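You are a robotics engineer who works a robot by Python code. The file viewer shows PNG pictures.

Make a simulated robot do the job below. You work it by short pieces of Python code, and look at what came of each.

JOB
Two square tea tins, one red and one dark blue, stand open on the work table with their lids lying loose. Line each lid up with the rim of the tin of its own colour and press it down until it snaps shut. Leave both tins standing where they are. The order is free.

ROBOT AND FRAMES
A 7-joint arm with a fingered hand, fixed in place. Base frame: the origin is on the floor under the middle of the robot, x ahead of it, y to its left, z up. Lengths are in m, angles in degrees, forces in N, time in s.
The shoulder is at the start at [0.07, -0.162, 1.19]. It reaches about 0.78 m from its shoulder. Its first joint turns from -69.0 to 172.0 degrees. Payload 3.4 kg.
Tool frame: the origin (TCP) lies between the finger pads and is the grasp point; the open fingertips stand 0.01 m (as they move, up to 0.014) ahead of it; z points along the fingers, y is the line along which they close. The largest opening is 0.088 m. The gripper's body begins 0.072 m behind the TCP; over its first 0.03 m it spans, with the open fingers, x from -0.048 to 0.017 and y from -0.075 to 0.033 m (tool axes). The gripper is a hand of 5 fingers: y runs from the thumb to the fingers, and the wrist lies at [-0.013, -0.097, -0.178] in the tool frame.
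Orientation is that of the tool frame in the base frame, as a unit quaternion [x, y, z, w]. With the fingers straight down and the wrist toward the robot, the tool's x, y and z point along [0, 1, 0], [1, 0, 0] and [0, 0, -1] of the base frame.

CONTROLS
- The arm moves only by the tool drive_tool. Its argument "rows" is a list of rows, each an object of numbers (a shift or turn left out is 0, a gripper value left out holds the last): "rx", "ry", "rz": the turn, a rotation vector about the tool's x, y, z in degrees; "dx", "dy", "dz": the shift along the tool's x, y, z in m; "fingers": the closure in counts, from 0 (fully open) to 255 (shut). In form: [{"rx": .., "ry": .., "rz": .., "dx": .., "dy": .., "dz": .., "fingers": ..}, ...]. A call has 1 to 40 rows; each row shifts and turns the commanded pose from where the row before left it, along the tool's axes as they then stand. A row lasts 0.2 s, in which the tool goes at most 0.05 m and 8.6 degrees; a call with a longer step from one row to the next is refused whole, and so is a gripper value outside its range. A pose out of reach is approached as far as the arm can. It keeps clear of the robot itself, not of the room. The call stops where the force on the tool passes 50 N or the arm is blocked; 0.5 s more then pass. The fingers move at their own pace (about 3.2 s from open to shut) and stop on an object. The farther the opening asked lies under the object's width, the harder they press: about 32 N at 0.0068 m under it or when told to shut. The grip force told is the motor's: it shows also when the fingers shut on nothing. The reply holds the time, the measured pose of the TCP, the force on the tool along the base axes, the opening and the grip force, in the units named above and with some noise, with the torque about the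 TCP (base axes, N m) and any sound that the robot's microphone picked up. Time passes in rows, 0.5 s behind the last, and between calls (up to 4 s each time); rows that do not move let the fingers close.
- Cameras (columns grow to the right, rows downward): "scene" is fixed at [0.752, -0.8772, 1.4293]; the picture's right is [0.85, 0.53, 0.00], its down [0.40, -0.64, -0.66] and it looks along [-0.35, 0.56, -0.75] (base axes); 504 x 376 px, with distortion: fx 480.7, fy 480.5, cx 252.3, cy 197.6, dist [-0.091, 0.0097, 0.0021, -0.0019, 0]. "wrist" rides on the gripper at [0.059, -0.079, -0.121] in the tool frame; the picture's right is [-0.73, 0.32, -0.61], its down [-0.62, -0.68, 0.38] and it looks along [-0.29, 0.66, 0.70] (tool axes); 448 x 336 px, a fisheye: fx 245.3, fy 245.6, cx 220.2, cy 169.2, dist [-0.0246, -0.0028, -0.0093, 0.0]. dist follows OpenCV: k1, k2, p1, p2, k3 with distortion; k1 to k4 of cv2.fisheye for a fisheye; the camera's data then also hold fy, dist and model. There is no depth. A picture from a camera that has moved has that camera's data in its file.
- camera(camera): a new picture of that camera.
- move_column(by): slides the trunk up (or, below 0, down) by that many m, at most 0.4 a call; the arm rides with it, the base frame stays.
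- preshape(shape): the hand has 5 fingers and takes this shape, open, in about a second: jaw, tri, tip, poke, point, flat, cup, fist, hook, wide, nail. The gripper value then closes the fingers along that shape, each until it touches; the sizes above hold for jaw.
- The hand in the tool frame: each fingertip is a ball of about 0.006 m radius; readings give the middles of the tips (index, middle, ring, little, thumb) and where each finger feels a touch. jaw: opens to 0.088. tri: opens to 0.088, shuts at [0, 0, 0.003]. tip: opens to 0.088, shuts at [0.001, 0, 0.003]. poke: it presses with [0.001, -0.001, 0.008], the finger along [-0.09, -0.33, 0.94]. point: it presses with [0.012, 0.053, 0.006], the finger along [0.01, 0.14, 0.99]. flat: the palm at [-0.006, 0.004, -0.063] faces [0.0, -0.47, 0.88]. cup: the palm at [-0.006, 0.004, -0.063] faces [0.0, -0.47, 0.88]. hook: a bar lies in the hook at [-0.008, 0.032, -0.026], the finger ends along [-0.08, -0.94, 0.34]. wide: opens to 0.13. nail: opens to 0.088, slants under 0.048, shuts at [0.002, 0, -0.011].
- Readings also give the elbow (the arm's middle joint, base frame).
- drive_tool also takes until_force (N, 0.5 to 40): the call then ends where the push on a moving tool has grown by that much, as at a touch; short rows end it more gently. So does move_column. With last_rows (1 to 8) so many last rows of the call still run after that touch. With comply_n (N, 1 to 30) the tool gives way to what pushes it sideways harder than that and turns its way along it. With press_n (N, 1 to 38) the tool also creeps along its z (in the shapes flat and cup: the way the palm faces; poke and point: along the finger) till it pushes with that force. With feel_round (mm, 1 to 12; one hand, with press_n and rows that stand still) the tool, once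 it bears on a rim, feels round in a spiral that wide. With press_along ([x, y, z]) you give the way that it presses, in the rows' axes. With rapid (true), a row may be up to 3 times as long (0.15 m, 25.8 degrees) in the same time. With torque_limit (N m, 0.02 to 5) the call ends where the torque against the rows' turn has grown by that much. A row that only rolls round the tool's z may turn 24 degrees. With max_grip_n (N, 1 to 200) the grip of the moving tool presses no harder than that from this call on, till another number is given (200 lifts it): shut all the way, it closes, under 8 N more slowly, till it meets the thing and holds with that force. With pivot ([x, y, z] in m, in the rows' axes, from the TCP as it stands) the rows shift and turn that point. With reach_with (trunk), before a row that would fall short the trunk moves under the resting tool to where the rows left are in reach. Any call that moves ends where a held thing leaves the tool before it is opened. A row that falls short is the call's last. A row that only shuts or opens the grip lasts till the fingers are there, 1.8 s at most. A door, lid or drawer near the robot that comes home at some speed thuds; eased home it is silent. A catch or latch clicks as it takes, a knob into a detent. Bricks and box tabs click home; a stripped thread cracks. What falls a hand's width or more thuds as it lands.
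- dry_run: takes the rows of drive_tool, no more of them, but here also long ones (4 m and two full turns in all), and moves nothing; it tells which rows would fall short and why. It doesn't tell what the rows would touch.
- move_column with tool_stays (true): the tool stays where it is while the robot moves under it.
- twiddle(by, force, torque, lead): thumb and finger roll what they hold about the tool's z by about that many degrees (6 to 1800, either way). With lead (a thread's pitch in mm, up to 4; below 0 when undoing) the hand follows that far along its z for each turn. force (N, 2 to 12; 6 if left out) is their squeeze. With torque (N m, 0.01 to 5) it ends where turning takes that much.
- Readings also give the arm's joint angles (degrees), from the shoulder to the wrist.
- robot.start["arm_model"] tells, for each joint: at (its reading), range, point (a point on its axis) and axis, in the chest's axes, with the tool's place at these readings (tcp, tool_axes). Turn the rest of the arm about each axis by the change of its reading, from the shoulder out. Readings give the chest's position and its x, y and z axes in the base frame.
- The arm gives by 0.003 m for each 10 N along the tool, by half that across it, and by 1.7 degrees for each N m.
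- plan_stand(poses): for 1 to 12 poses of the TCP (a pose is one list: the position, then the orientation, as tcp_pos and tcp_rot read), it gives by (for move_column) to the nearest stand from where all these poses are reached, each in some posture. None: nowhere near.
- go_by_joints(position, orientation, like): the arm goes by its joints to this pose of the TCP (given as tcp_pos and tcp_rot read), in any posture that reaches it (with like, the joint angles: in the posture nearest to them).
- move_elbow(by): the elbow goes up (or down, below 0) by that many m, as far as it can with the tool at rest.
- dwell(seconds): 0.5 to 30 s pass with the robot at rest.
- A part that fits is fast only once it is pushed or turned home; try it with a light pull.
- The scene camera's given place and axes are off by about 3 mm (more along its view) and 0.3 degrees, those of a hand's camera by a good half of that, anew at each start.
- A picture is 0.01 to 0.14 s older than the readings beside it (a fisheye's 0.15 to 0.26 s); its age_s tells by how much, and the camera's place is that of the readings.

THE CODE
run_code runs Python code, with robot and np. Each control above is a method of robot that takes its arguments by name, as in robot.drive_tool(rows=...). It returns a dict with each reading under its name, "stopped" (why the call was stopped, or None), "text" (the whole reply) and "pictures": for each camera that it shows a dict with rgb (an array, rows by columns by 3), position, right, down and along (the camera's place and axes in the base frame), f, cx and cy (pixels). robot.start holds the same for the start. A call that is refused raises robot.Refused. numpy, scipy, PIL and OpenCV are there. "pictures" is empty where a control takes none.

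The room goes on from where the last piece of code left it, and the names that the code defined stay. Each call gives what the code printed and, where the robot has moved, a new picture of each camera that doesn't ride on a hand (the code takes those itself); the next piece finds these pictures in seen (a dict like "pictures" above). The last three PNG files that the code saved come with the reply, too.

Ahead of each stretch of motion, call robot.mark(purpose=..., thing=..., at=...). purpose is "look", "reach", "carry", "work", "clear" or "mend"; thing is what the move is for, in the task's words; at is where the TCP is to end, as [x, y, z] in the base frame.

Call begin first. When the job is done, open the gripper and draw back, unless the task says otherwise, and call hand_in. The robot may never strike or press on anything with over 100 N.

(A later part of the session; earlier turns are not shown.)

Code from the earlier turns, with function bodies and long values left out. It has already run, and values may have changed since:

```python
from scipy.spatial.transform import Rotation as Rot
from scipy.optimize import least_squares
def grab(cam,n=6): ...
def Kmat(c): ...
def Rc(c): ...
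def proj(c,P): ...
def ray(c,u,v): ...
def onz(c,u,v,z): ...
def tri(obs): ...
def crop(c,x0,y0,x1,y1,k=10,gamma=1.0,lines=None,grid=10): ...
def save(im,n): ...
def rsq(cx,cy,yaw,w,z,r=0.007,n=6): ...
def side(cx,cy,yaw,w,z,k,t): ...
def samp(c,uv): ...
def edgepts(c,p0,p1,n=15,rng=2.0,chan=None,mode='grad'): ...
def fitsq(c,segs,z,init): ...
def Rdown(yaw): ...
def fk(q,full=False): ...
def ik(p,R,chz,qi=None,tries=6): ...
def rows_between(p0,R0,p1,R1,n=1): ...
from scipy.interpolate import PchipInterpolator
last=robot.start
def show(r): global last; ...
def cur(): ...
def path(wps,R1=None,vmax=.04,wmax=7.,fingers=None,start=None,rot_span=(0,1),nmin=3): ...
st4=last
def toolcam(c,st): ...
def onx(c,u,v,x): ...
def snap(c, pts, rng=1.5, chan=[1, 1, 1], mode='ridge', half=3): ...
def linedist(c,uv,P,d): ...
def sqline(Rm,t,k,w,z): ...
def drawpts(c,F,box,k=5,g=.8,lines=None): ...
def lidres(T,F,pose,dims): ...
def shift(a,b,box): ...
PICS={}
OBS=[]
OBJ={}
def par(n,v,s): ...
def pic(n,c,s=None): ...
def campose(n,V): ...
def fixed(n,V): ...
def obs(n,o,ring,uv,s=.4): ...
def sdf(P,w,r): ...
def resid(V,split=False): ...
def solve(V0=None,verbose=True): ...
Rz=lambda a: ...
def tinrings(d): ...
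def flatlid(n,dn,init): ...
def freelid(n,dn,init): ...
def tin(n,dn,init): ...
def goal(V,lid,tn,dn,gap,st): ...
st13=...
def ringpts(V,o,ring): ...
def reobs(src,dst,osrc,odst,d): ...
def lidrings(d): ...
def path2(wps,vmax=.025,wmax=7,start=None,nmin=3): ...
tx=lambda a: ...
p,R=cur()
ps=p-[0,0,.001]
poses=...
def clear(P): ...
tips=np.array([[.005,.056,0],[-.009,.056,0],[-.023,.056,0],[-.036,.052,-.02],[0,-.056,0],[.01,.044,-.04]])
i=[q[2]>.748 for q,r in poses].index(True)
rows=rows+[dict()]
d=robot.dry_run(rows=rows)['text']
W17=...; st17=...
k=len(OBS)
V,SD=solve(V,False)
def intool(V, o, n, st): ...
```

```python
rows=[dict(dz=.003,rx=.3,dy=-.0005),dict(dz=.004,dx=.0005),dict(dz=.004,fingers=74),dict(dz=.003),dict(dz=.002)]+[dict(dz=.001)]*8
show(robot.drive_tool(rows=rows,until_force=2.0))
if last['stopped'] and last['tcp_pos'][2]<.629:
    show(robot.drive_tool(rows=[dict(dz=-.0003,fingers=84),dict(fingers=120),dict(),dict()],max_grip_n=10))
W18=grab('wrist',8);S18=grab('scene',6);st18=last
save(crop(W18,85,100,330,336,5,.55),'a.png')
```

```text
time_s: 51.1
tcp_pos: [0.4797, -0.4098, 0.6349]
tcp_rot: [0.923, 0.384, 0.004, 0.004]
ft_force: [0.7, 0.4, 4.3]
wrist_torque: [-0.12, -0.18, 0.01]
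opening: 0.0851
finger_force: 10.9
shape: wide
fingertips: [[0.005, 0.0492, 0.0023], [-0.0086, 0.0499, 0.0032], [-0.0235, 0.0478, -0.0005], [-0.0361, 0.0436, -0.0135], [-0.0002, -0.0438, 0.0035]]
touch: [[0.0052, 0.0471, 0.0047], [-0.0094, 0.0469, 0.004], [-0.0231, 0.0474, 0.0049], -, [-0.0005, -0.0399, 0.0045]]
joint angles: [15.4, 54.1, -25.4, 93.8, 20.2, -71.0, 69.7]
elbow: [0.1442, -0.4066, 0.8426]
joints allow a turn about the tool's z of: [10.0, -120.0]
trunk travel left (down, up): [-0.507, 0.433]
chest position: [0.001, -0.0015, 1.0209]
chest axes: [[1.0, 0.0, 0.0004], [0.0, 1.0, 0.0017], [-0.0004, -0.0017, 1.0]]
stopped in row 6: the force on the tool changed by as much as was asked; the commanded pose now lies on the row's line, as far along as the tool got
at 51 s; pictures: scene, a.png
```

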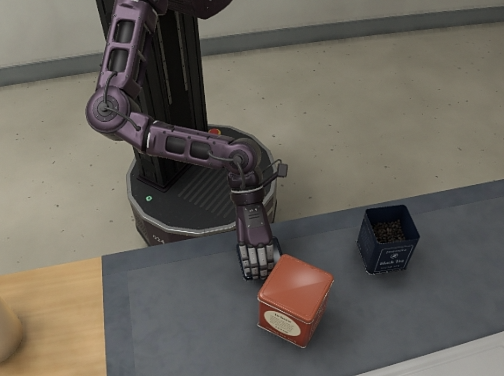

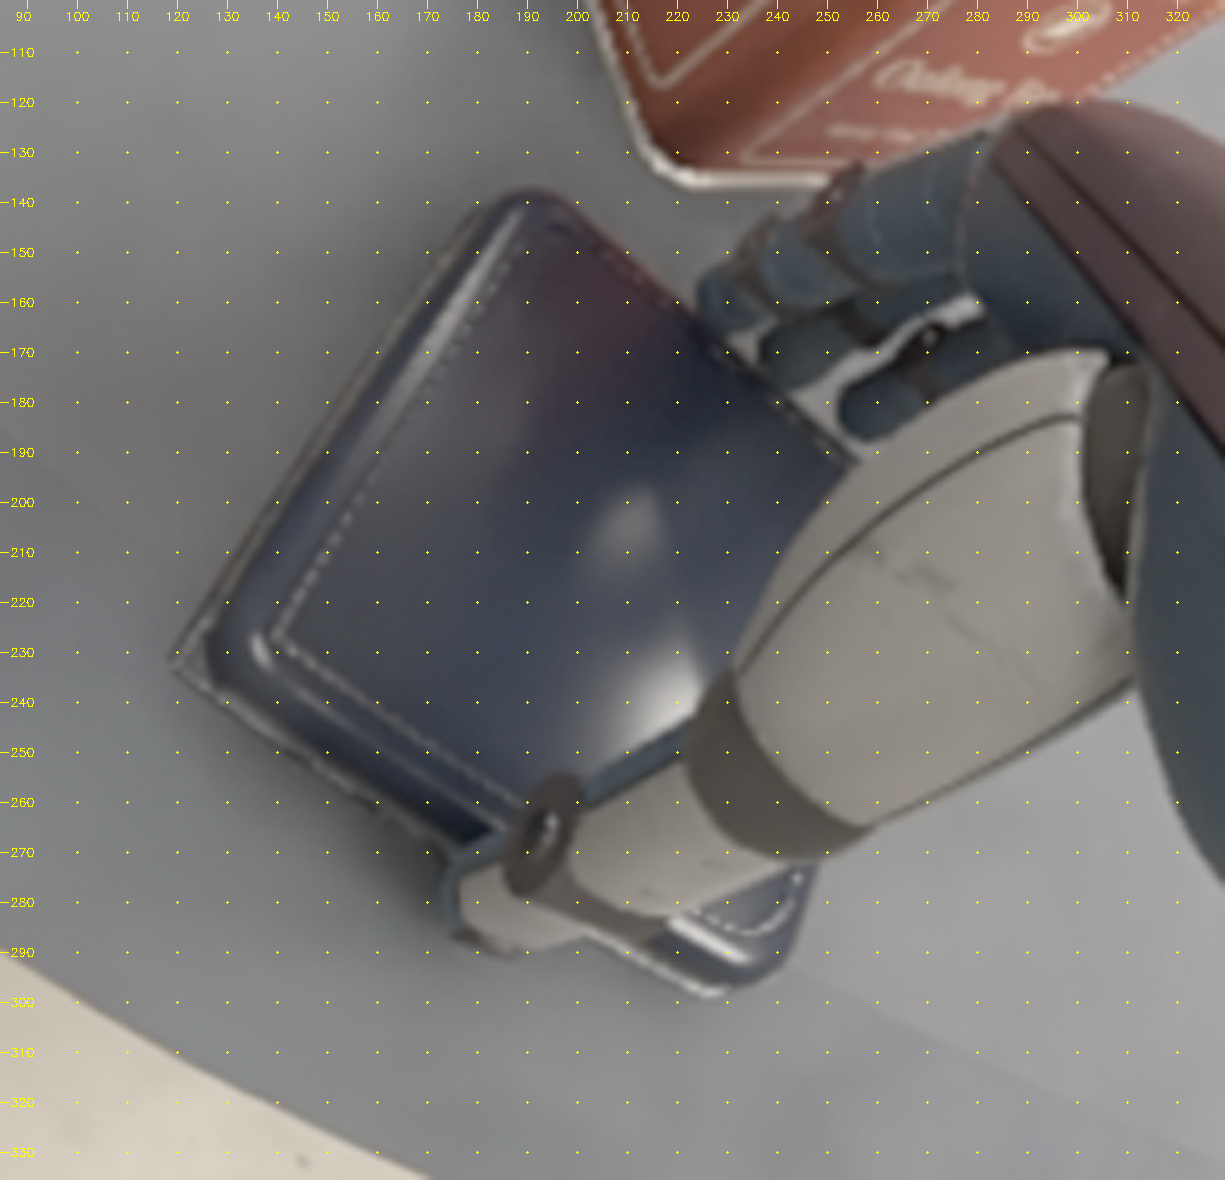

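```python
robot.mark(purpose='mend',thing='dark blue lid',at=[.4815,-.412,.627])
show(robot.drive_tool(rows=[dict(fingers=64,dz=-.001),dict(dy=.0015),dict(dy=.001)]))
W19=grab('wrist',8);st19=last
save(crop(W19,85,100,330,336,5,.55),'a.png')
```

```text
time_s: 53.3
tcp_pos: [0.4812, -0.4124, 0.6362]
tcp_rot: [0.923, 0.384, 0.002, 0.008]
ft_force: [-1.8, 1.4, 3.1]
wrist_torque: [-0.17, -0.11, -0.01]
opening: 0.0979
finger_force: 0.1
shape: wide
fingertips: [[0.005, 0.0544, -0.0014], [-0.0108, 0.0549, 0.0001], [-0.0237, 0.0551, -0.0035], [-0.0356, 0.0493, -0.0168], [-0.0001, -0.055, -0.0008]]
touch: [-, [-0.01, 0.0548, 0.0044], -, -, -]
joint angles: [15.8, 54.0, -25.5, 93.1, 20.0, -70.7, 69.3]
elbow: [0.1481, -0.4052, 0.8426]
joints allow a turn about the tool's z of: [10.0, -120.0]
trunk travel left (down, up): [-0.507, 0.433]
chest position: [0.0012, -0.0015, 1.0208]
chest axes: [[1.0, 0.0, 0.0002], [0.0, 1.0, 0.0017], [-0.0002, -0.0017, 1.0]]
at 53 s; pictures: scene, a.png
```

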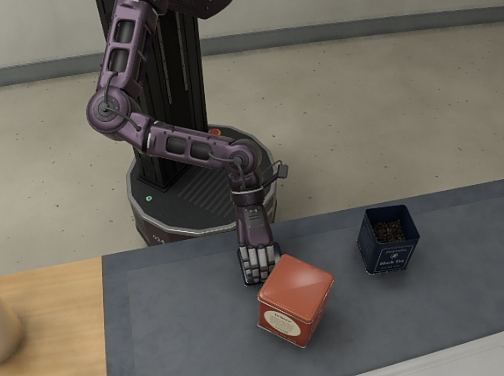

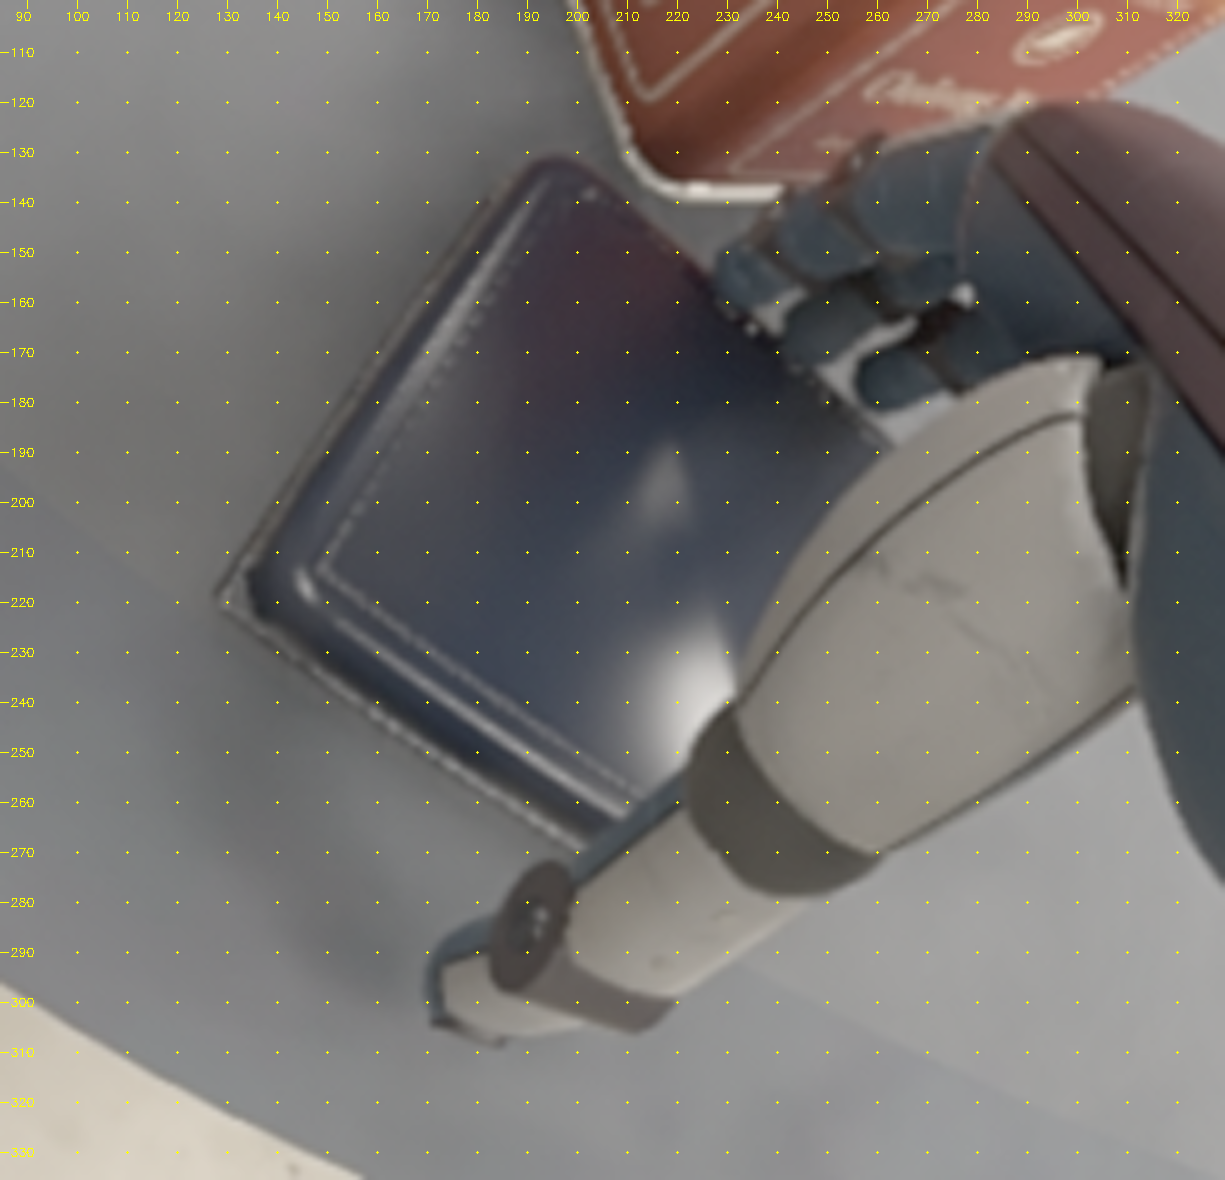

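```python
pic('W19',W19);flatlid('BL2','dBL',[.49,-.422,44]);tin('RT2','dRT',[.594,-.489,3.5]);k=len(OBS)
obs('W19','BL2','b',snap(W19,[(138,227.5),(165,246.5),(195,266)]));obs('W19','BL2','b',snap(W19,[(132,213.5),(152,184),(177,147.5)]),.7)
obs('W19','BL2','r',snap(W19,[(152,206.5),(168,181.5),(188,150.5)]));obs('W19','BL2','r',snap(W19,[(155,220),(182,238.5),(208,256)]));obs('W19','BL2','r',[(203,138),(235,165.3),(257,187)],.7)
obs('W19','RT2','b',snap(W19,[(200,104),(207.5,124)]));obs('W19','RT2','b',snap(W19,[(222,137.6),(238,138)]))
obs('W17','RT2','b',snap(W17,[(182,70),(192,100),(201,126)]));obs('W17','RT2','b',snap(W17,[(217,140),(233,140)]))
V,SD=solve(V,False)
for o,r in list(zip(OBS,resid(V,True)))[k:]: print(o[:3],np.round(r*o[5],1))
for n in ['dBL','BL2','RT2','eW19']: print(n,V[n],SD[n])
t,a=intool(V,'BL2','W19',st19);print(t,a)
p,R=cur()
for dx,dy in [(t[0]-.005,t[1]-.001),(t[0]-.003,t[1]-.001)]:
    Rn=R*Rot.from_euler('z',a[2],degrees=True)
    P=p+R.apply([dx,dy,0])+Rn.apply([[.005,.0545,0],[.006,.051,-.02],[.009,.043,-.04],[-.009,.055,0]])
    tt,Ro,_=OBJ['RT2'](V);print(dx,dy,sdf(((P-tt)@Ro)[:,:2],.097,1e-4))
```

```text
('W19', 'BL2', 'b') [-0.1  0.3  0.1]
('W19', 'BL2', 'b') [-0.   0.3 -0.3]
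('W19', 'BL2', 'r') [-0.1 -0.1  0.2]
('W19', 'BL2', 'r') [-0.1 -0.  -0.1]
('W19', 'BL2', 'r') [-0.2  0.9 -0.5]
('W19', 'RT2', 'b') [-0.1  0. ]
('W19', 'RT2', 'b') [-0.1 -0. ]
('W17', 'RT2', 'b') [0.  0.  0.1]
('W17', 'RT2', 'b') [ 0.1 -0. ]
dBL [0.0868 0.0749 0.0113] [0.0005 0.0003 0.0006]
BL2 [ 0.4882 -0.4214 44.4164] [0.001  0.001  0.2844]
RT2 [ 0.5968 -0.4911  3.0137] [0.0011 0.0012 0.5588]
eW19 [-0.0005  0.0007  0.0002 -0.0264 -0.0187 -0.0057] [0.0006 0.0006 0.0007 0.0797 0.0783 0.0796]
[-0.0013  0.0117  0.0158] [0.9031 0.134  0.7567]
-0.006287102884896402 0.010677225106932232 [0.0205 0.0222 0.0254 0.0306]
-0.004287102884896402 0.010677225106932232 [0.019  0.0207 0.024  0.0292]
at 53 s; pictures: none, as the robot has not moved
```

```python
robot.mark(purpose='mend',thing='dark blue lid',at=[.486,-.423,.627])
rows=[dict(dz=-.003),dict(dz=-.002,dy=.002,dx=-.001,rz=.3),dict(dy=.005,dx=-.002,rz=.4,rx=.3),dict(dy=.004,dx=-.001,dz=.001),dict(dz=.003)]
show(robot.drive_tool(rows=rows))
show(robot.drive_tool(rows=[dict(dz=.003)]*2+[dict(dz=.002)]+[dict(dz=.001)]*8,until_force=2.0))
W20=grab('wrist',8);st20=last
save(crop(W20,85,100,330,336,5,.55),'a.png')
```

```text
time_s: 54.7
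tcp_pos: [0.4844, -0.4234, 0.635]
tcp_rot: [0.925, 0.38, 0.0, 0.002]
ft_force: [0.1, -0.3, -0.7]
wrist_torque: [0.0, 0.02, -0.03]
opening: 0.0977
finger_force: 0.0
shape: wide
fingertips: [[0.005, 0.0544, -0.0014], [-0.0094, 0.0541, 0.0005], [-0.0237, 0.0551, -0.0035], [-0.0363, 0.0529, -0.0203], [-0.0001, -0.055, -0.0008]]
joint angles: [17.0, 53.8, -25.2, 90.2, 21.4, -69.5, 67.4]
elbow: [0.1538, -0.403, 0.8453]
joints allow a turn about the tool's z of: [20.0, -110.0]
trunk travel left (down, up): [-0.507, 0.433]
chest position: [0.0, -0.0022, 1.0202]
chest axes: [[1.0, 0.0, -0.0003], [0.0, 1.0, 0.0023], [0.0003, -0.0023, 1.0]]
time_s: 56.1
tcp_pos: [0.4846, -0.4227, 0.6277]
tcp_rot: [0.925, 0.38, 0.0, 0.002]
ft_force: [0.4, -0.2, 0.2]
wrist_torque: [-0.03, 0.01, 0.0]
opening: 0.0971
finger_force: 0.0
shape: wide
fingertips: [[0.005, 0.0544, -0.0014], [-0.0098, 0.0552, 0.0007], [-0.0237, 0.0551, -0.0035], [-0.0363, 0.0529, -0.0203], [-0.0001, -0.055, -0.0008]]
joint angles: [16.9, 53.1, -25.4, 89.0, 20.7, -68.6, 67.4]
elbow: [0.1517, -0.4027, 0.8439]
joints allow a turn about the tool's z of: [20.0, -110.0]
trunk travel left (down, up): [-0.507, 0.433]
chest position: [-0.0001, -0.0022, 1.0202]
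chest axes: [[1.0, 0.0, -0.0003], [0.0, 1.0, 0.0022], [0.0003, -0.0022, 1.0]]
stopped in row 4: the force on the tool changed by as much as was asked; the commanded pose now lies on the row's line, as far along as the tool got
at 56 s; pictures: scene, a.png
```

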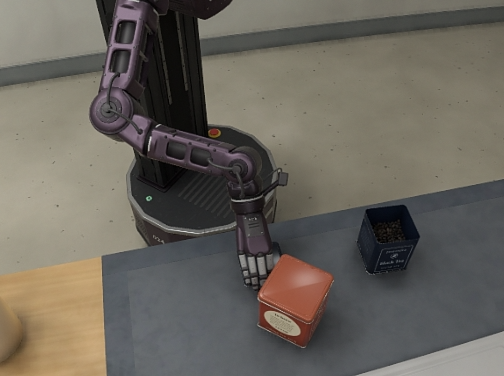

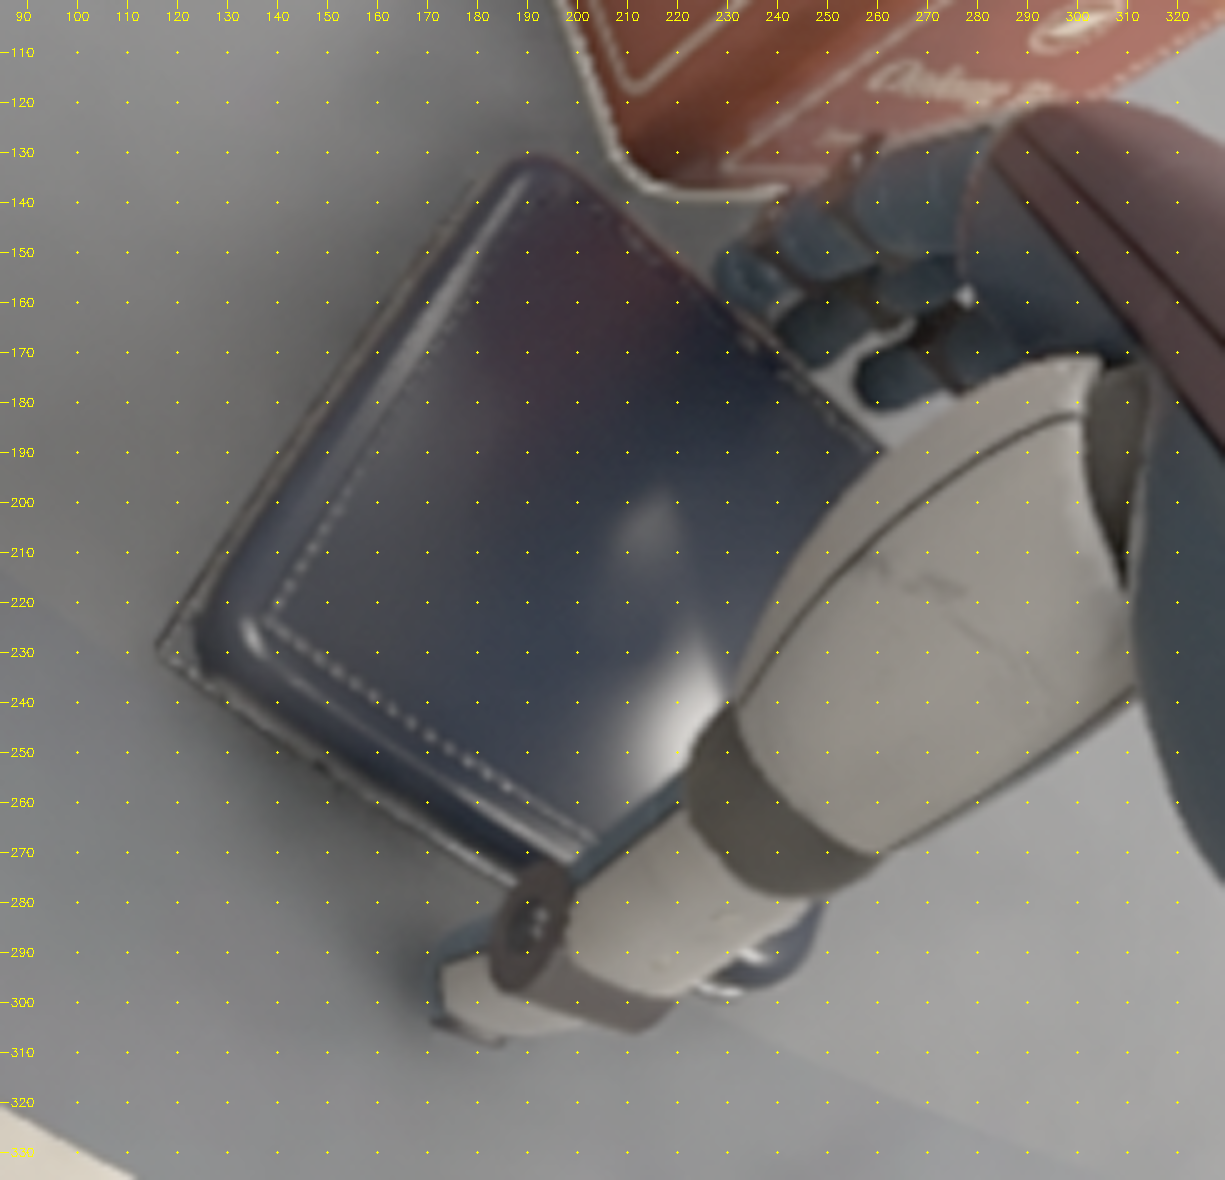

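```python
pic('W20',W20);flatlid('BL3','dBL',[.488,-.422,44]);k=len(OBS)
obs('W20','BL3','b',snap(W20,[(124,235.5),(140,246.5),(165,262.5),(184,274.3)]));obs('W20','BL3','b',snap(W20,[(120,223.5),(144,186.5),(172,146)]),.7)
obs('W20','BL3','r',snap(W20,[(141,219),(156,194.5),(181,155)],rng=1));obs('W20','BL3','r',snap(W20,[(143,227.5),(170,246.5),(200,265.5)]));obs('W20','BL3','r',[(212,147.5),(234,168.3),(252,183.5)],.7)
obs('W20','RT2','b',snap(W20,[(198.5,104),(205.7,125)]));obs('W20','RT2','b',snap(W20,[(223,138.8),(237,138.7)]))
V,SD=solve(V,False)
for o,r in list(zip(OBS,resid(V,True)))[k:]: print(o[:3],np.round(r*o[5],1))
for n in ['dBL','BL3','eW20']: print(n,V[n],SD[n])
print(intool(V,'BL3','W20',st20))
```

```text
('W20', 'BL3', 'b') [ 0.1 -0.2  0.   0.2]
('W20', 'BL3', 'b') [ 0.1 -0.  -0.1]
('W20', 'BL3', 'r') [ 0.  -0.1  0.1]
('W20', 'BL3', 'r') [ 0.1  0.1 -0.2]
('W20', 'BL3', 'r') [ 0.7 -0.4  0.2]
('W20', 'RT2', 'b') [ 0. -0.]
('W20', 'RT2', 'b') [ 0.4 -0.3]
dBL [0.0868 0.0749 0.0114] [0.0005 0.0003 0.0006]
BL3 [ 0.4895 -0.4222 44.5431] [0.0009 0.0009 0.2748]
eW20 [-0.0003 -0.0003  0.0002  0.0093 -0.0133  0.001 ] [0.0005 0.0005 0.0006 0.0769 0.0773 0.0794]
(array([0.0035, 0.0029, 0.0076]), array([0.2108, 0.0742, 0.1337]))
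at 56 s; pictures: none, as the robot has not moved
```

```python
robot.mark(purpose='reach',thing='dark blue lid',at=[.486,-.424,.628])
show(robot.drive_tool(rows=[dict(dy=.002,dz=-.0003,fingers=84),dict(fingers=120),dict(),dict()],max_grip_n=10))
W21=grab('wrist',8);st21=last
save(crop(W21,85,100,330,336,5,.55),'a.png')
```

```text
time_s: 57.3
tcp_pos: [0.4862, -0.4237, 0.6291]
tcp_rot: [0.925, 0.38, 0.003, 0.004]
ft_force: [0.0, -0.2, 3.4]
mean force: [-0.63, 0.52, 3.19]
wrist_torque: [-0.09, -0.05, -0.04]
opening: 0.0803
finger_force: 10.0
shape: wide
fingertips: [[0.0047, 0.0489, 0.0033], [-0.009, 0.0482, 0.0026], [-0.023, 0.0475, 0.0008], [-0.0359, 0.0436, -0.0132], [0.0011, -0.049, 0.001]]
touch: [[0.0061, 0.0435, -0.0005], [-0.0095, 0.0462, 0.0049], [-0.0227, 0.0429, 0.0025], -, [0.0, -0.045, 0.0006]]
joint angles: [17.3, 53.0, -25.4, 88.8, 20.6, -68.5, 67.3]
elbow: [0.1537, -0.4023, 0.8416]
joints allow a turn about the tool's z of: [20.0, -110.0]
trunk travel left (down, up): [-0.507, 0.433]
chest position: [-0.0005, -0.0018, 1.0202]
chest axes: [[1.0, 0.0, 0.0002], [0.0, 1.0, 0.0019], [-0.0002, -0.0019, 1.0]]
at 57 s; pictures: scene, a.png
```

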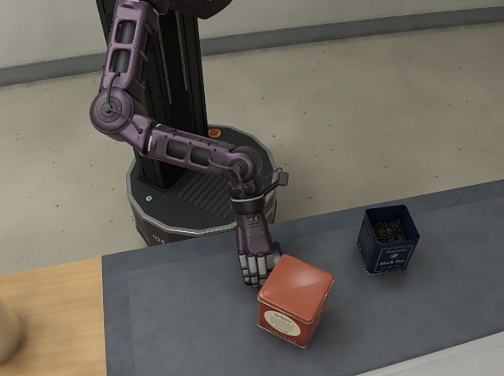

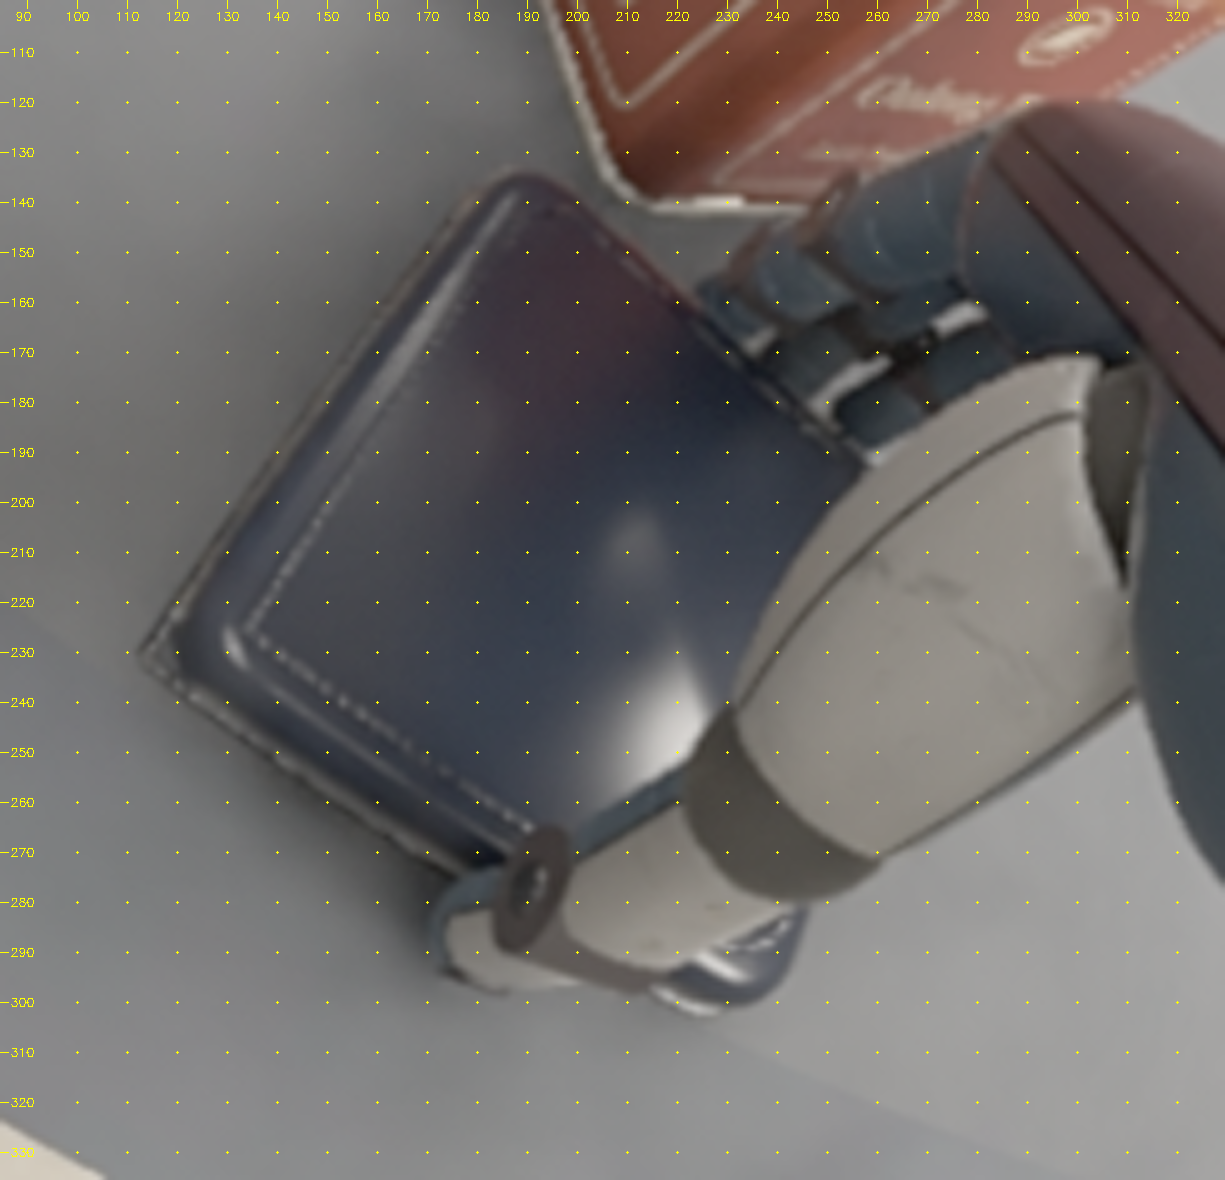

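```python
robot.mark(purpose='carry',thing='dark blue lid',at=[.681,-.278,.725])
show(robot.drive_tool(rows=[dict(dz=-.002),dict(dz=-.004),dict(dz=-.005,dy=-.003),dict(dz=-.005,dy=-.004),dict(dz=-.003,dy=-.003),dict()]))
W22=grab('wrist',8);st22=last
BOXB=[(124,218,150,245),(180,138,205,160),(220,284,244,302)]
print([shift(W21,W22,x) for x in BOXB])
save(crop(W22,85,100,330,336,5,.55),'a.png')
Rh=Rdown(V['BT'][2]-90)*tx(-.3);ph=np.r_[V['BT'][:2],.755]+Rh.apply([-.012,0,0])
rows,poses=path2([([.497,-.388,.685],Rdown(-46)*tx(-3)),([.552,-.34,.742],Rdown(-47.5)*tx(-7)),([.615,-.308,.762],Rdown(-49)*tx(-4)),(ph,Rh)],vmax=.016)
rows+=[dict()]
print(len(rows),ph,robot.dry_run(rows=rows)['text'])
lidp=np.r_[rsq(.004,0,0,.088,.009,1e-3),[[x,.044,.009] for x in np.linspace(-.04,.048,9)],[[.005,.049,.003],[-.023,.048,0],[-.036,.044,-.013]]]
print([float(round(clear(q+r.apply(lidp)),3)) for q,r in poses])
```

```text
time_s: 59.0
tcp_pos: [0.4802, -0.4161, 0.6478]
tcp_rot: [0.925, 0.38, 0.0, 0.001]
ft_force: [0.3, 0.8, -0.3]
wrist_torque: [0.01, -0.01, 0.01]
opening: 0.0818
finger_force: 9.8
shape: wide
fingertips: [[0.006, 0.0496, 0.0029], [-0.009, 0.0482, 0.0026], [-0.023, 0.0481, 0.0002], [-0.0359, 0.0436, -0.0132], [-0.0003, -0.048, 0.0006]]
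touch: [[0.0061, 0.0435, 0.0013], [-0.0093, 0.0442, 0.0027], [-0.0231, 0.0442, 0.0021], -, [0.0006, -0.0446, 0.0026]]
joint angles: [16.2, 55.0, -24.2, 94.1, 22.0, -72.4, 68.4]
elbow: [0.1481, -0.4069, 0.8514]
joints allow a turn about the tool's z of: [10.0, -110.0]
trunk travel left (down, up): [-0.507, 0.433]
chest position: [0.0, -0.0022, 1.0202]
chest axes: [[1.0, 0.0, -0.0003], [0.0, 1.0, 0.0023], [0.0003, -0.0023, 1.0]]
[(array([-1.4,  1.8]), 0.86), (array([-3. ,  3.8]), 0.78), (array([-0.2, -0.6]), 0.93)]
26 [ 0.675  -0.2832  0.755 ] every row is in reach
fingertips at the last pose, as now bent (base frame): [[0.712, -0.318, 0.752], [0.7, -0.327, 0.752], [0.689, -0.336, 0.755], [0.676, -0.341, 0.769], [0.645, -0.248, 0.753]]
[0.008, 0.008, 0.009, 0.011, 0.01, 0.009, 0.011, 0.017, 0.014, 0.016, 0.017, 0.021, 0.028, 0.037, 0.045, 0.052, 0.059, 0.064, 0.07, 0.074, 0.078, 0.083, 0.086, 0.089, 0.091, 0.092]
at 59 s; pictures: scene, a.png
```

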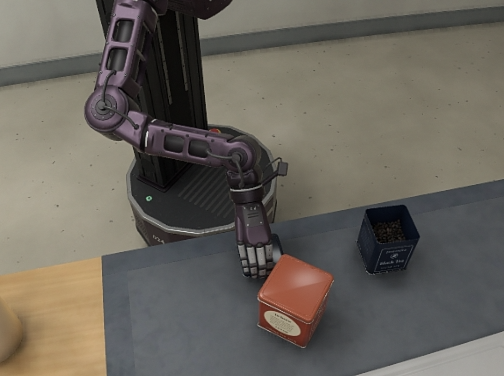

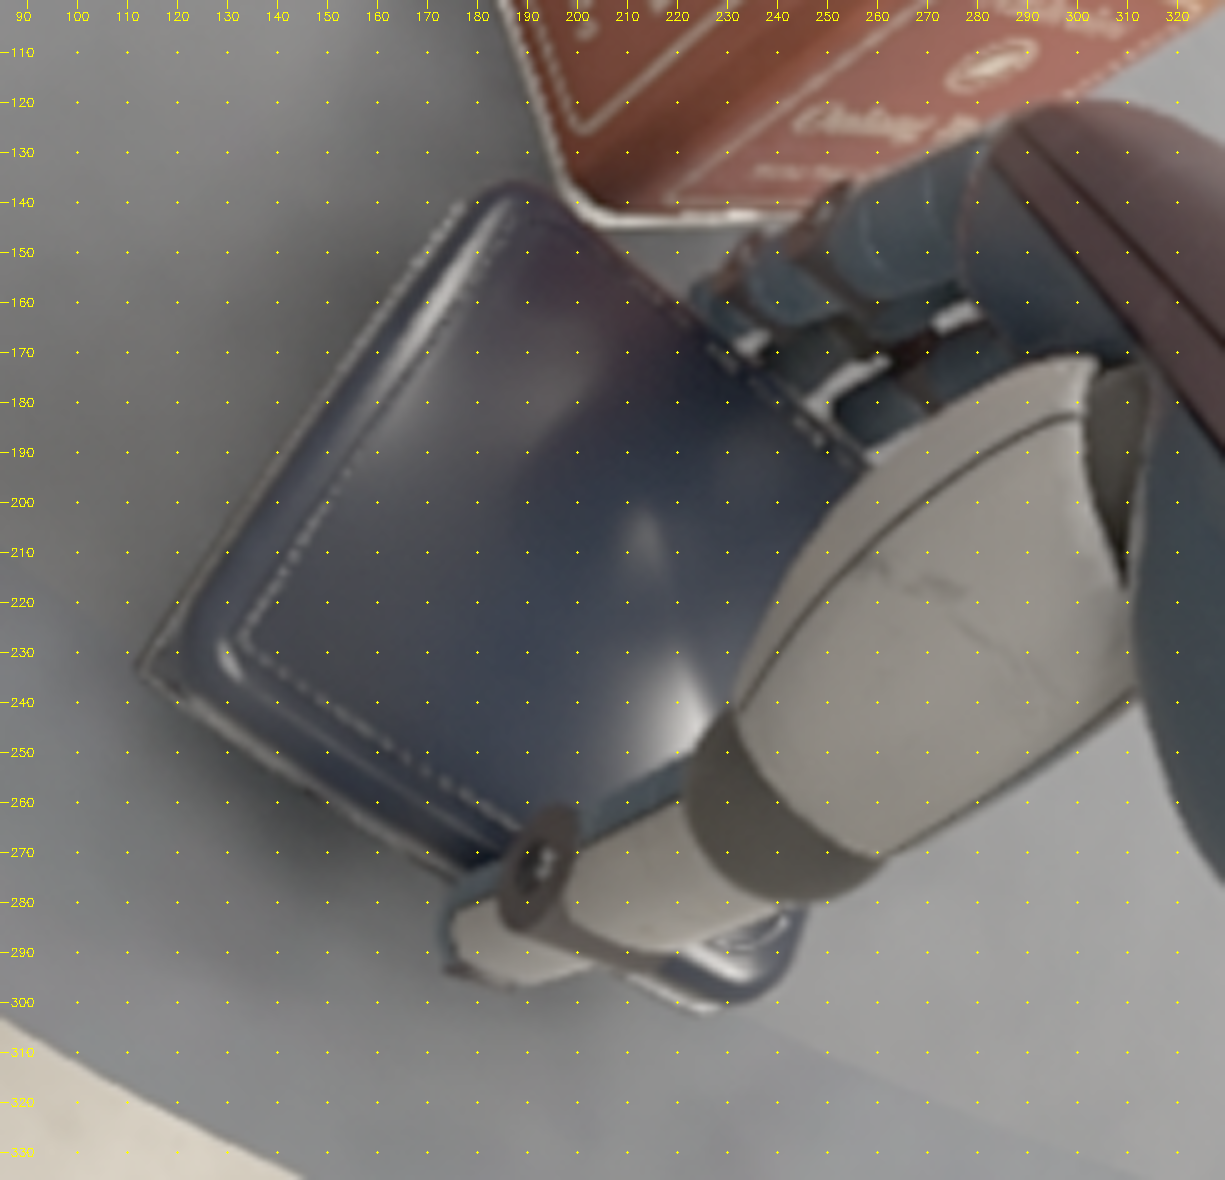

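```python
show(robot.dwell(seconds=.6))
W23=grab('wrist',8);st23=last
print([shift(W22,W23,x) for x in BOXB+[(182,258,204,288)]])
def feats(c,d0,d1,d2):
    # offsets at near corner, far corner, -x corner
    d0,d1,d2=map(np.array,(d0,d1,d2))
    return {('b',3):np.r_[snap(c,[(121,238.3)+d0,(145,255)+(d0*2+d2)/3,(170,270.7)+(d0+d2)/2]),snap(c,[(216,298)+d2,(222,301)+d2],half=1)],
    ('b',0):snap(c,[(117,225.5)+d0,(140,191)+(d0+d1)/2,(170,149)+d1]),
    ('r',0):snap(c,[(138,221)+d0,(154,195.5)+(d0+d1)/2,(178,159)+d1],rng=1),('r',3):snap(c,[(141,231.5)+d0,(163,246.5)+(d0*2+d2)/3,(186,262.5)+(d0+d2)/2]),
    ('r',1):snap(c,[(208,150.5)+d1,(230,170.5)+d1/2,(246,184.5)+d1/3],rng=1.2)}
for nm,c,st,F in [('21',W21,st21,feats(W21,(0,0),(0,0),(0,0))),('22',W22,st22,feats(W22,(-1.2,1.8),(-1.5,1.5),(-.2,-.6))),('23',W23,st23,feats(W23,(-1.2,1.8),(-1.5,1.5),(-.2,-.6)))]:
    PICS['tmp']=c;Vt=dict(V);Vt['etmp']=np.zeros(6);T=toolcam(fixed('tmp',Vt),st);del PICS['tmp']
    d=V['dBL'];dm={'b':(d[0],-.0008),'r':(d[1],-d[2])}
    g=least_squares(lambda p:lidres(T,F,p,dm),[0.004,0,.008,0,0,0],x_scale=[.001]*3+[1]*3,loss='soft_l1',f_scale=.4);print(nm,g.x,np.round(g.fun,1))
save(np.hstack([crop(W21,105,125,265,315,5,.55),crop(W23,105,125,265,315,5,.55)]),'a.png')
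```

```text
time_s: 59.6
tcp_pos: [0.4801, -0.4162, 0.6477]
tcp_rot: [0.925, 0.38, 0.0, 0.001]
ft_force: [-0.3, -0.9, -0.5]
mean force: [0.02, -0.11, -0.26]
wrist_torque: [0.02, -0.03, 0.01]
opening: 0.0818
finger_force: 9.9
shape: wide
fingertips: [[0.006, 0.0496, 0.0029], [-0.009, 0.0482, 0.0026], [-0.023, 0.0481, 0.0002], [-0.0359, 0.0436, -0.0132], [-0.0001, -0.0483, 0.0015]]
touch: [[0.0061, 0.044, 0.0015], [-0.0092, 0.0438, 0.0029], [-0.0226, 0.0438, 0.0023], -, [0.0003, -0.044, 0.0018]]
joint angles: [16.2, 55.0, -24.2, 94.1, 22.0, -72.4, 68.4]
elbow: [0.1481, -0.4069, 0.8514]
trunk travel left (down, up): [-0.507, 0.433]
chest position: [0.0, -0.0022, 1.0202]
chest axes: [[1.0, 0.0, -0.0004], [0.0, 1.0, 0.0023], [0.0004, -0.0023, 1.0]]
[(array([0., 0.]), 0.99), (array([0., 0.]), 0.99), (array([-0.2,  0. ]), 0.99), (array([ 0.2, -0.2]), 1.0)]
21 [0.0036 0.0009 0.0096 0.3269 0.1388 1.1663] [-0.4  0.2  0.4 -0.2  0.  -0.  -0.1  0.2  0.   0.2 -0.3  0.   0.1 -0.1 -0.1  0.2 -0.1]
22 [ 0.0029  0.0008  0.0127 -0.9436 -0.7559  0.433 ] [-1.   0.3  0.6 -0.1 -0.  -0.2 -0.2 -0.2  0.   0.1  1.5  0.  -0.  -0.   0.4 -0.1 -0.1]
23 [ 0.003   0.0006  0.0122 -0.6155 -1.0374  0.4859] [-0.8  0.3  0.7 -0.1 -0.  -0.1 -0.2 -0.2  0.   0.   1.4  0.   0.1 -0.1  0.3  0.  -0.3]
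at 60 s; pictures: scene, a.png
```

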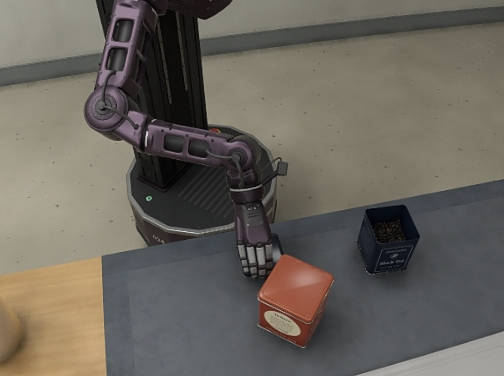

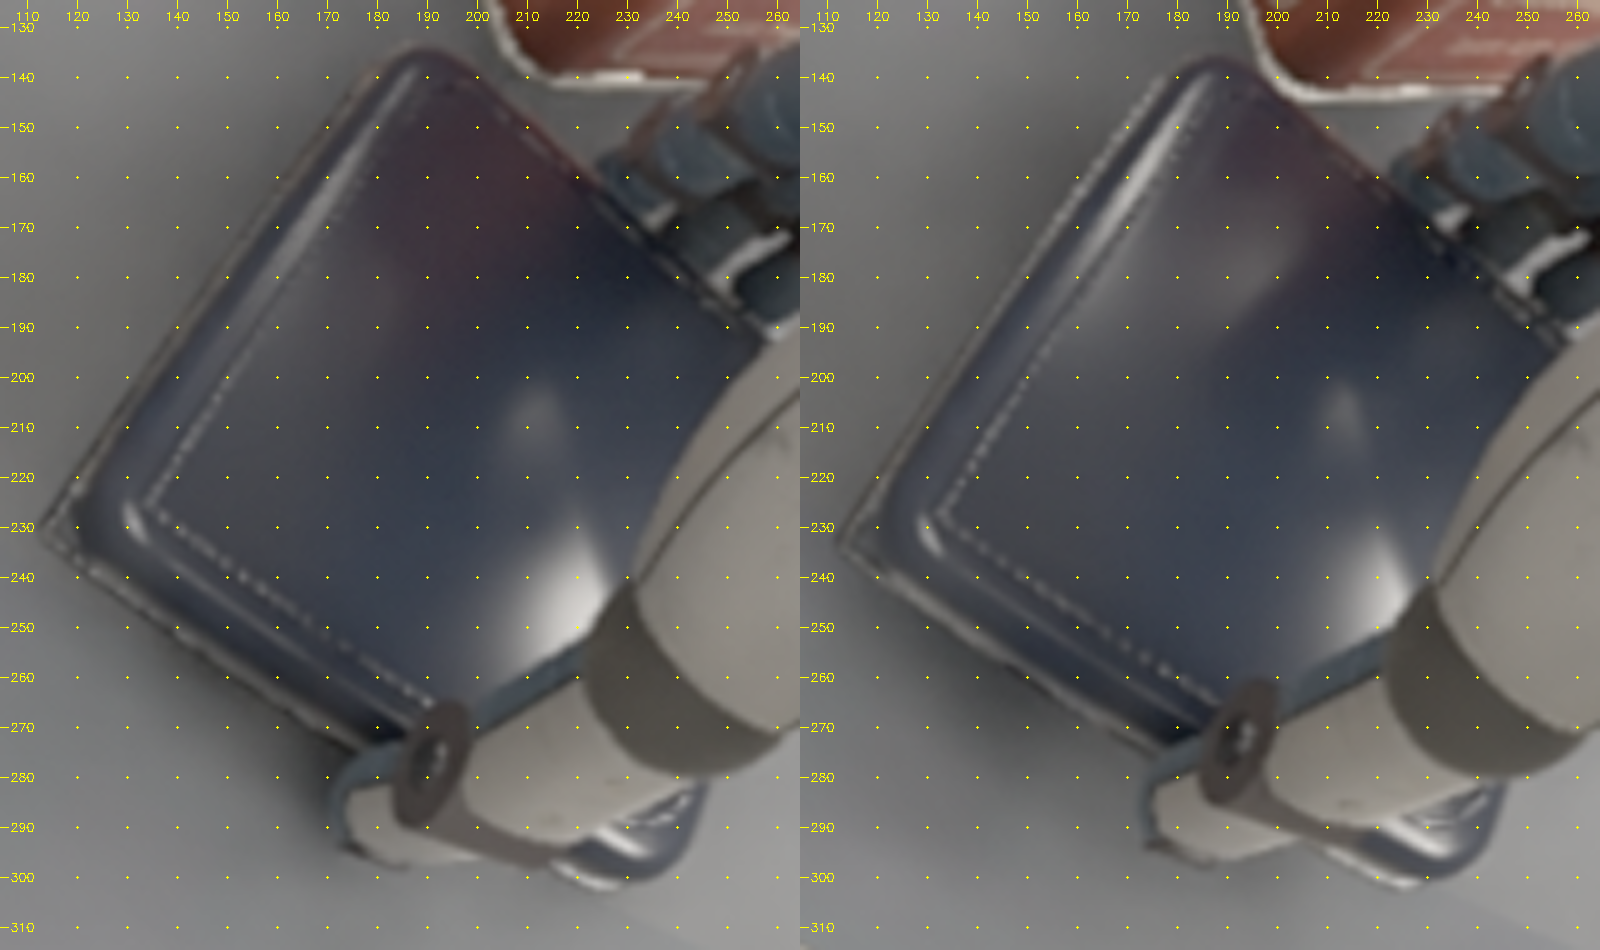

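```python
robot.mark(purpose='mend',thing='dark blue lid',at=[.480,-.416,.627])
rows=[dict(dz=.003,rx=-.4),dict(dz=.005,rx=-.4),dict(dz=.004,rx=-.3),dict(dz=.003),dict(dz=.002)]
show(robot.drive_tool(rows=rows))
show(robot.drive_tool(rows=[dict(dz=.001)]*10,max_grip_n=2,until_force=6))
W24=grab('wrist',8);st24=last
print([shift(W21,W24,x) for x in BOXB+[(182,258,204,288)]])
save(np.hstack([crop(W21,105,125,265,315,5,.55),crop(W24,105,125,265,315,5,.55)]),'a.png')
```

```text
time_s: 60.9
tcp_pos: [0.4812, -0.4169, 0.6314]
tcp_rot: [0.925, 0.38, 0.003, 0.008]
ft_force: [0.1, 0.9, 0.6]
wrist_torque: [0.04, 0.07, 0.01]
opening: 0.0814
finger_force: 9.8
shape: wide
fingertips: [[0.0055, 0.0487, 0.0017], [-0.009, 0.0482, 0.0026], [-0.023, 0.0481, 0.0002], [-0.0359, 0.0436, -0.0132], [-0.0001, -0.0483, 0.0015]]
touch: [[0.0057, 0.0435, 0.001], [-0.0093, 0.0437, 0.003], [-0.0235, 0.045, 0.0009], -, [0.0005, -0.044, 0.0007]]
joint angles: [15.3, 53.5, -24.9, 92.0, 19.3, -69.9, 69.1]
elbow: [0.1485, -0.4032, 0.8414]
joints allow a turn about the tool's z of: [20.0, -50.0]
trunk travel left (down, up): [-0.507, 0.433]
chest position: [-0.0003, -0.002, 1.0202]
chest axes: [[1.0, 0.0, -0.0001], [0.0, 1.0, 0.0021], [0.0001, -0.0021, 1.0]]
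time_s: 63.0
tcp_pos: [0.4815, -0.4175, 0.6279]
tcp_rot: [0.925, 0.38, 0.005, 0.012]
ft_force: [0.8, -0.3, 1.9]
wrist_torque: [-0.04, -0.03, -0.02]
opening: 0.0891
finger_force: 2.0
shape: wide
fingertips: [[0.0047, 0.0483, 0.0017], [-0.0099, 0.0478, 0.0029], [-0.0236, 0.0466, 0.0002], [-0.0359, 0.0436, -0.0132], [-0.0007, -0.0509, 0.0001]]
touch: [[0.006, 0.0427, -0.0015], [-0.0099, 0.0425, 0.0029], [-0.023, 0.043, 0.0022], -, [-0.0003, -0.0468, -0.0001]]
joint angles: [15.0, 53.2, -24.8, 91.8, 18.6, -69.4, 69.4]
elbow: [0.1438, -0.4, 0.8411]
joints allow a turn about the tool's z of: [20.0, -50.0]
trunk travel left (down, up): [-0.507, 0.433]
chest position: [-0.0003, -0.002, 1.0202]
chest axes: [[1.0, 0.0, -0.0001], [0.0, 1.0, 0.0021], [0.0001, -0.0021, 1.0]]
stopped in row 8: the force on the tool changed by as much as was asked; the commanded pose now lies on the row's line, as far along as the tool got
[(array([0. , 1.4]), 0.97), (array([-0.6,  1.2]), 0.88), (array([1. , 1.2]), 0.98), (array([0.4, 1.8]), 0.96)]
at 63 s; pictures: scene, a.png
```

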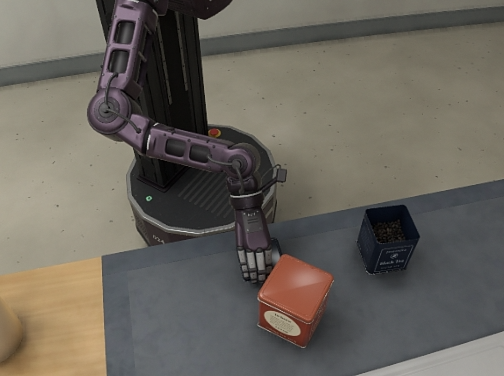

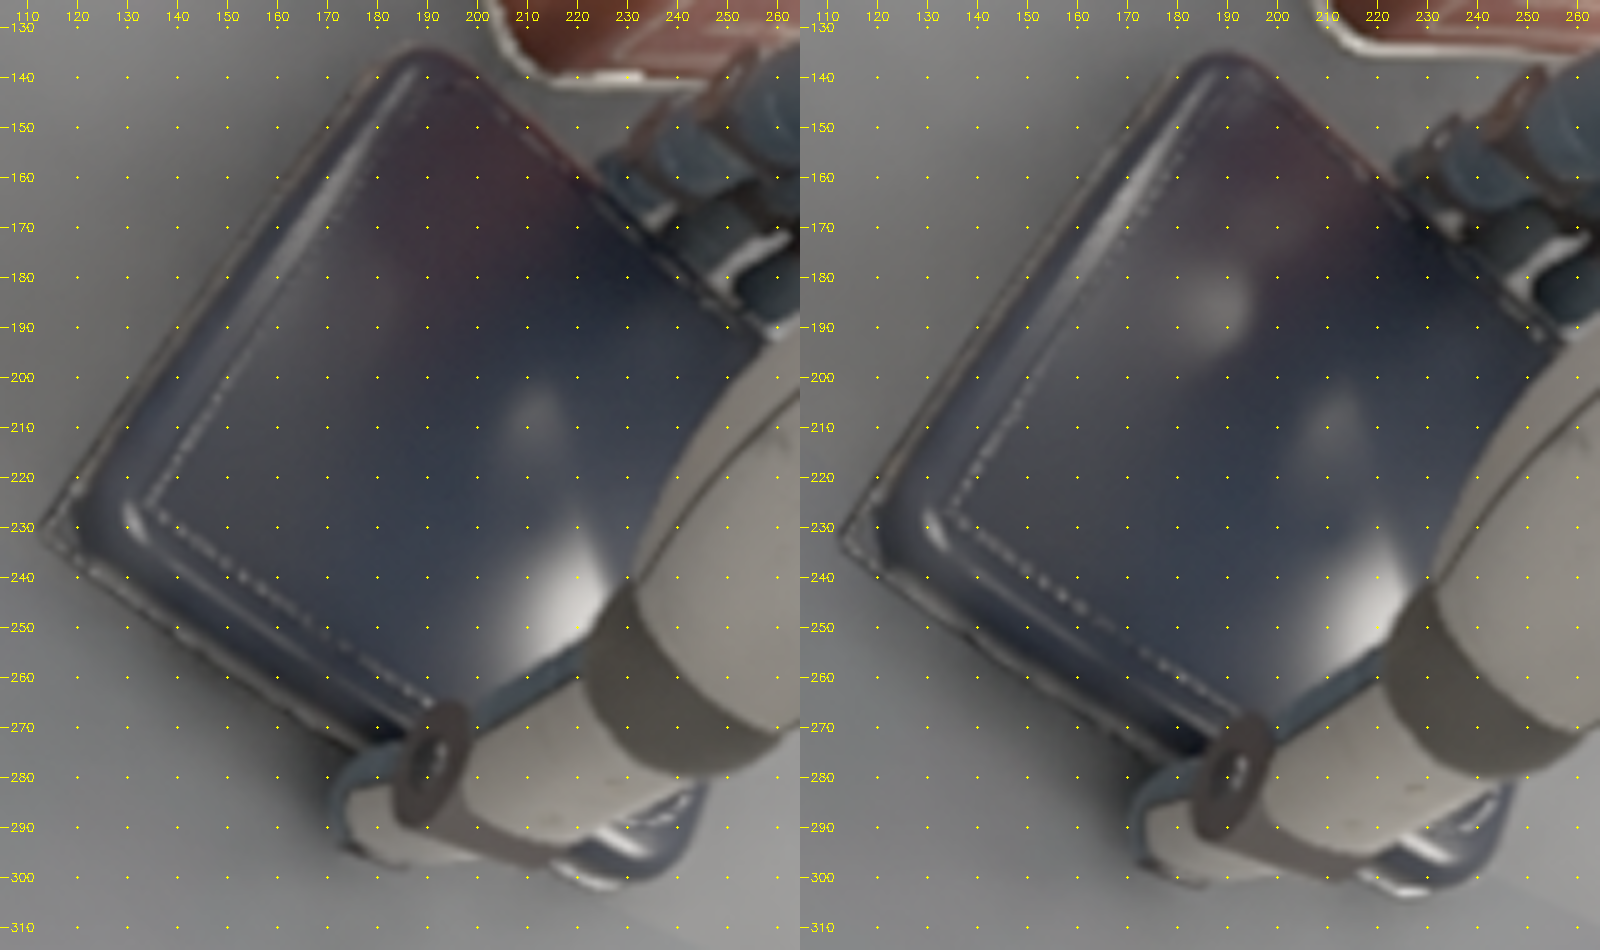

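```python
robot.mark(purpose='carry',thing='dark blue lid',at=[.681,-.278,.725])
show(robot.drive_tool(rows=[dict(dz=.0005),dict(),dict(dz=-.002),dict(dz=-.004),dict(dz=-.005,dx=.001),dict(dz=-.005,dx=.002,dy=-.001),dict(dz=-.003,dx=.002,dy=-.001),dict()],max_grip_n=5))
W25=grab('wrist',8);st25=last
print([shift(W24,W25,x) for x in BOXB+[(182,258,204,288)]])
save(np.hstack([crop(W24,105,125,265,315,5,.55),crop(W25,105,125,265,315,5,.55)]),'a.png')
```

```text
time_s: 64.9
tcp_pos: [0.4811, -0.4121, 0.6461]
tcp_rot: [0.925, 0.38, 0.005, 0.012]
ft_force: [-0.4, 0.2, 0.2]
wrist_torque: [-0.02, 0.02, -0.01]
opening: 0.0796
finger_force: 4.7
shape: wide
fingertips: [[0.0054, 0.0471, 0.0029], [-0.0096, 0.0471, 0.0029], [-0.0236, 0.0466, 0.0002], [-0.0359, 0.0434, -0.0146], [-0.0001, -0.0508, 0.0014]]
touch: [[0.0049, 0.0419, 0.0003], [-0.0092, 0.043, 0.0027], [-0.0239, 0.0424, 0.0026], -, [-0.0004, -0.0456, 0.0004]]
joint angles: [15.7, 54.3, -24.1, 95.1, 19.8, -72.8, 69.3]
elbow: [0.1466, -0.4081, 0.8475]
joints allow a turn about the tool's z of: [10.0, -120.0]
trunk travel left (down, up): [-0.507, 0.433]
chest position: [0.0, -0.0022, 1.0202]
chest axes: [[1.0, 0.0, -0.0004], [0.0, 1.0, 0.0023], [0.0004, -0.0023, 1.0]]
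[(array([-1.6,  2.4]), 0.84), (array([-0.4,  0.4]), 0.76), (array([1. , 0.4]), 0.82), (array([ 0.8, -4. ]), 0.92)]
at 65 s; pictures: scene, a.png
```

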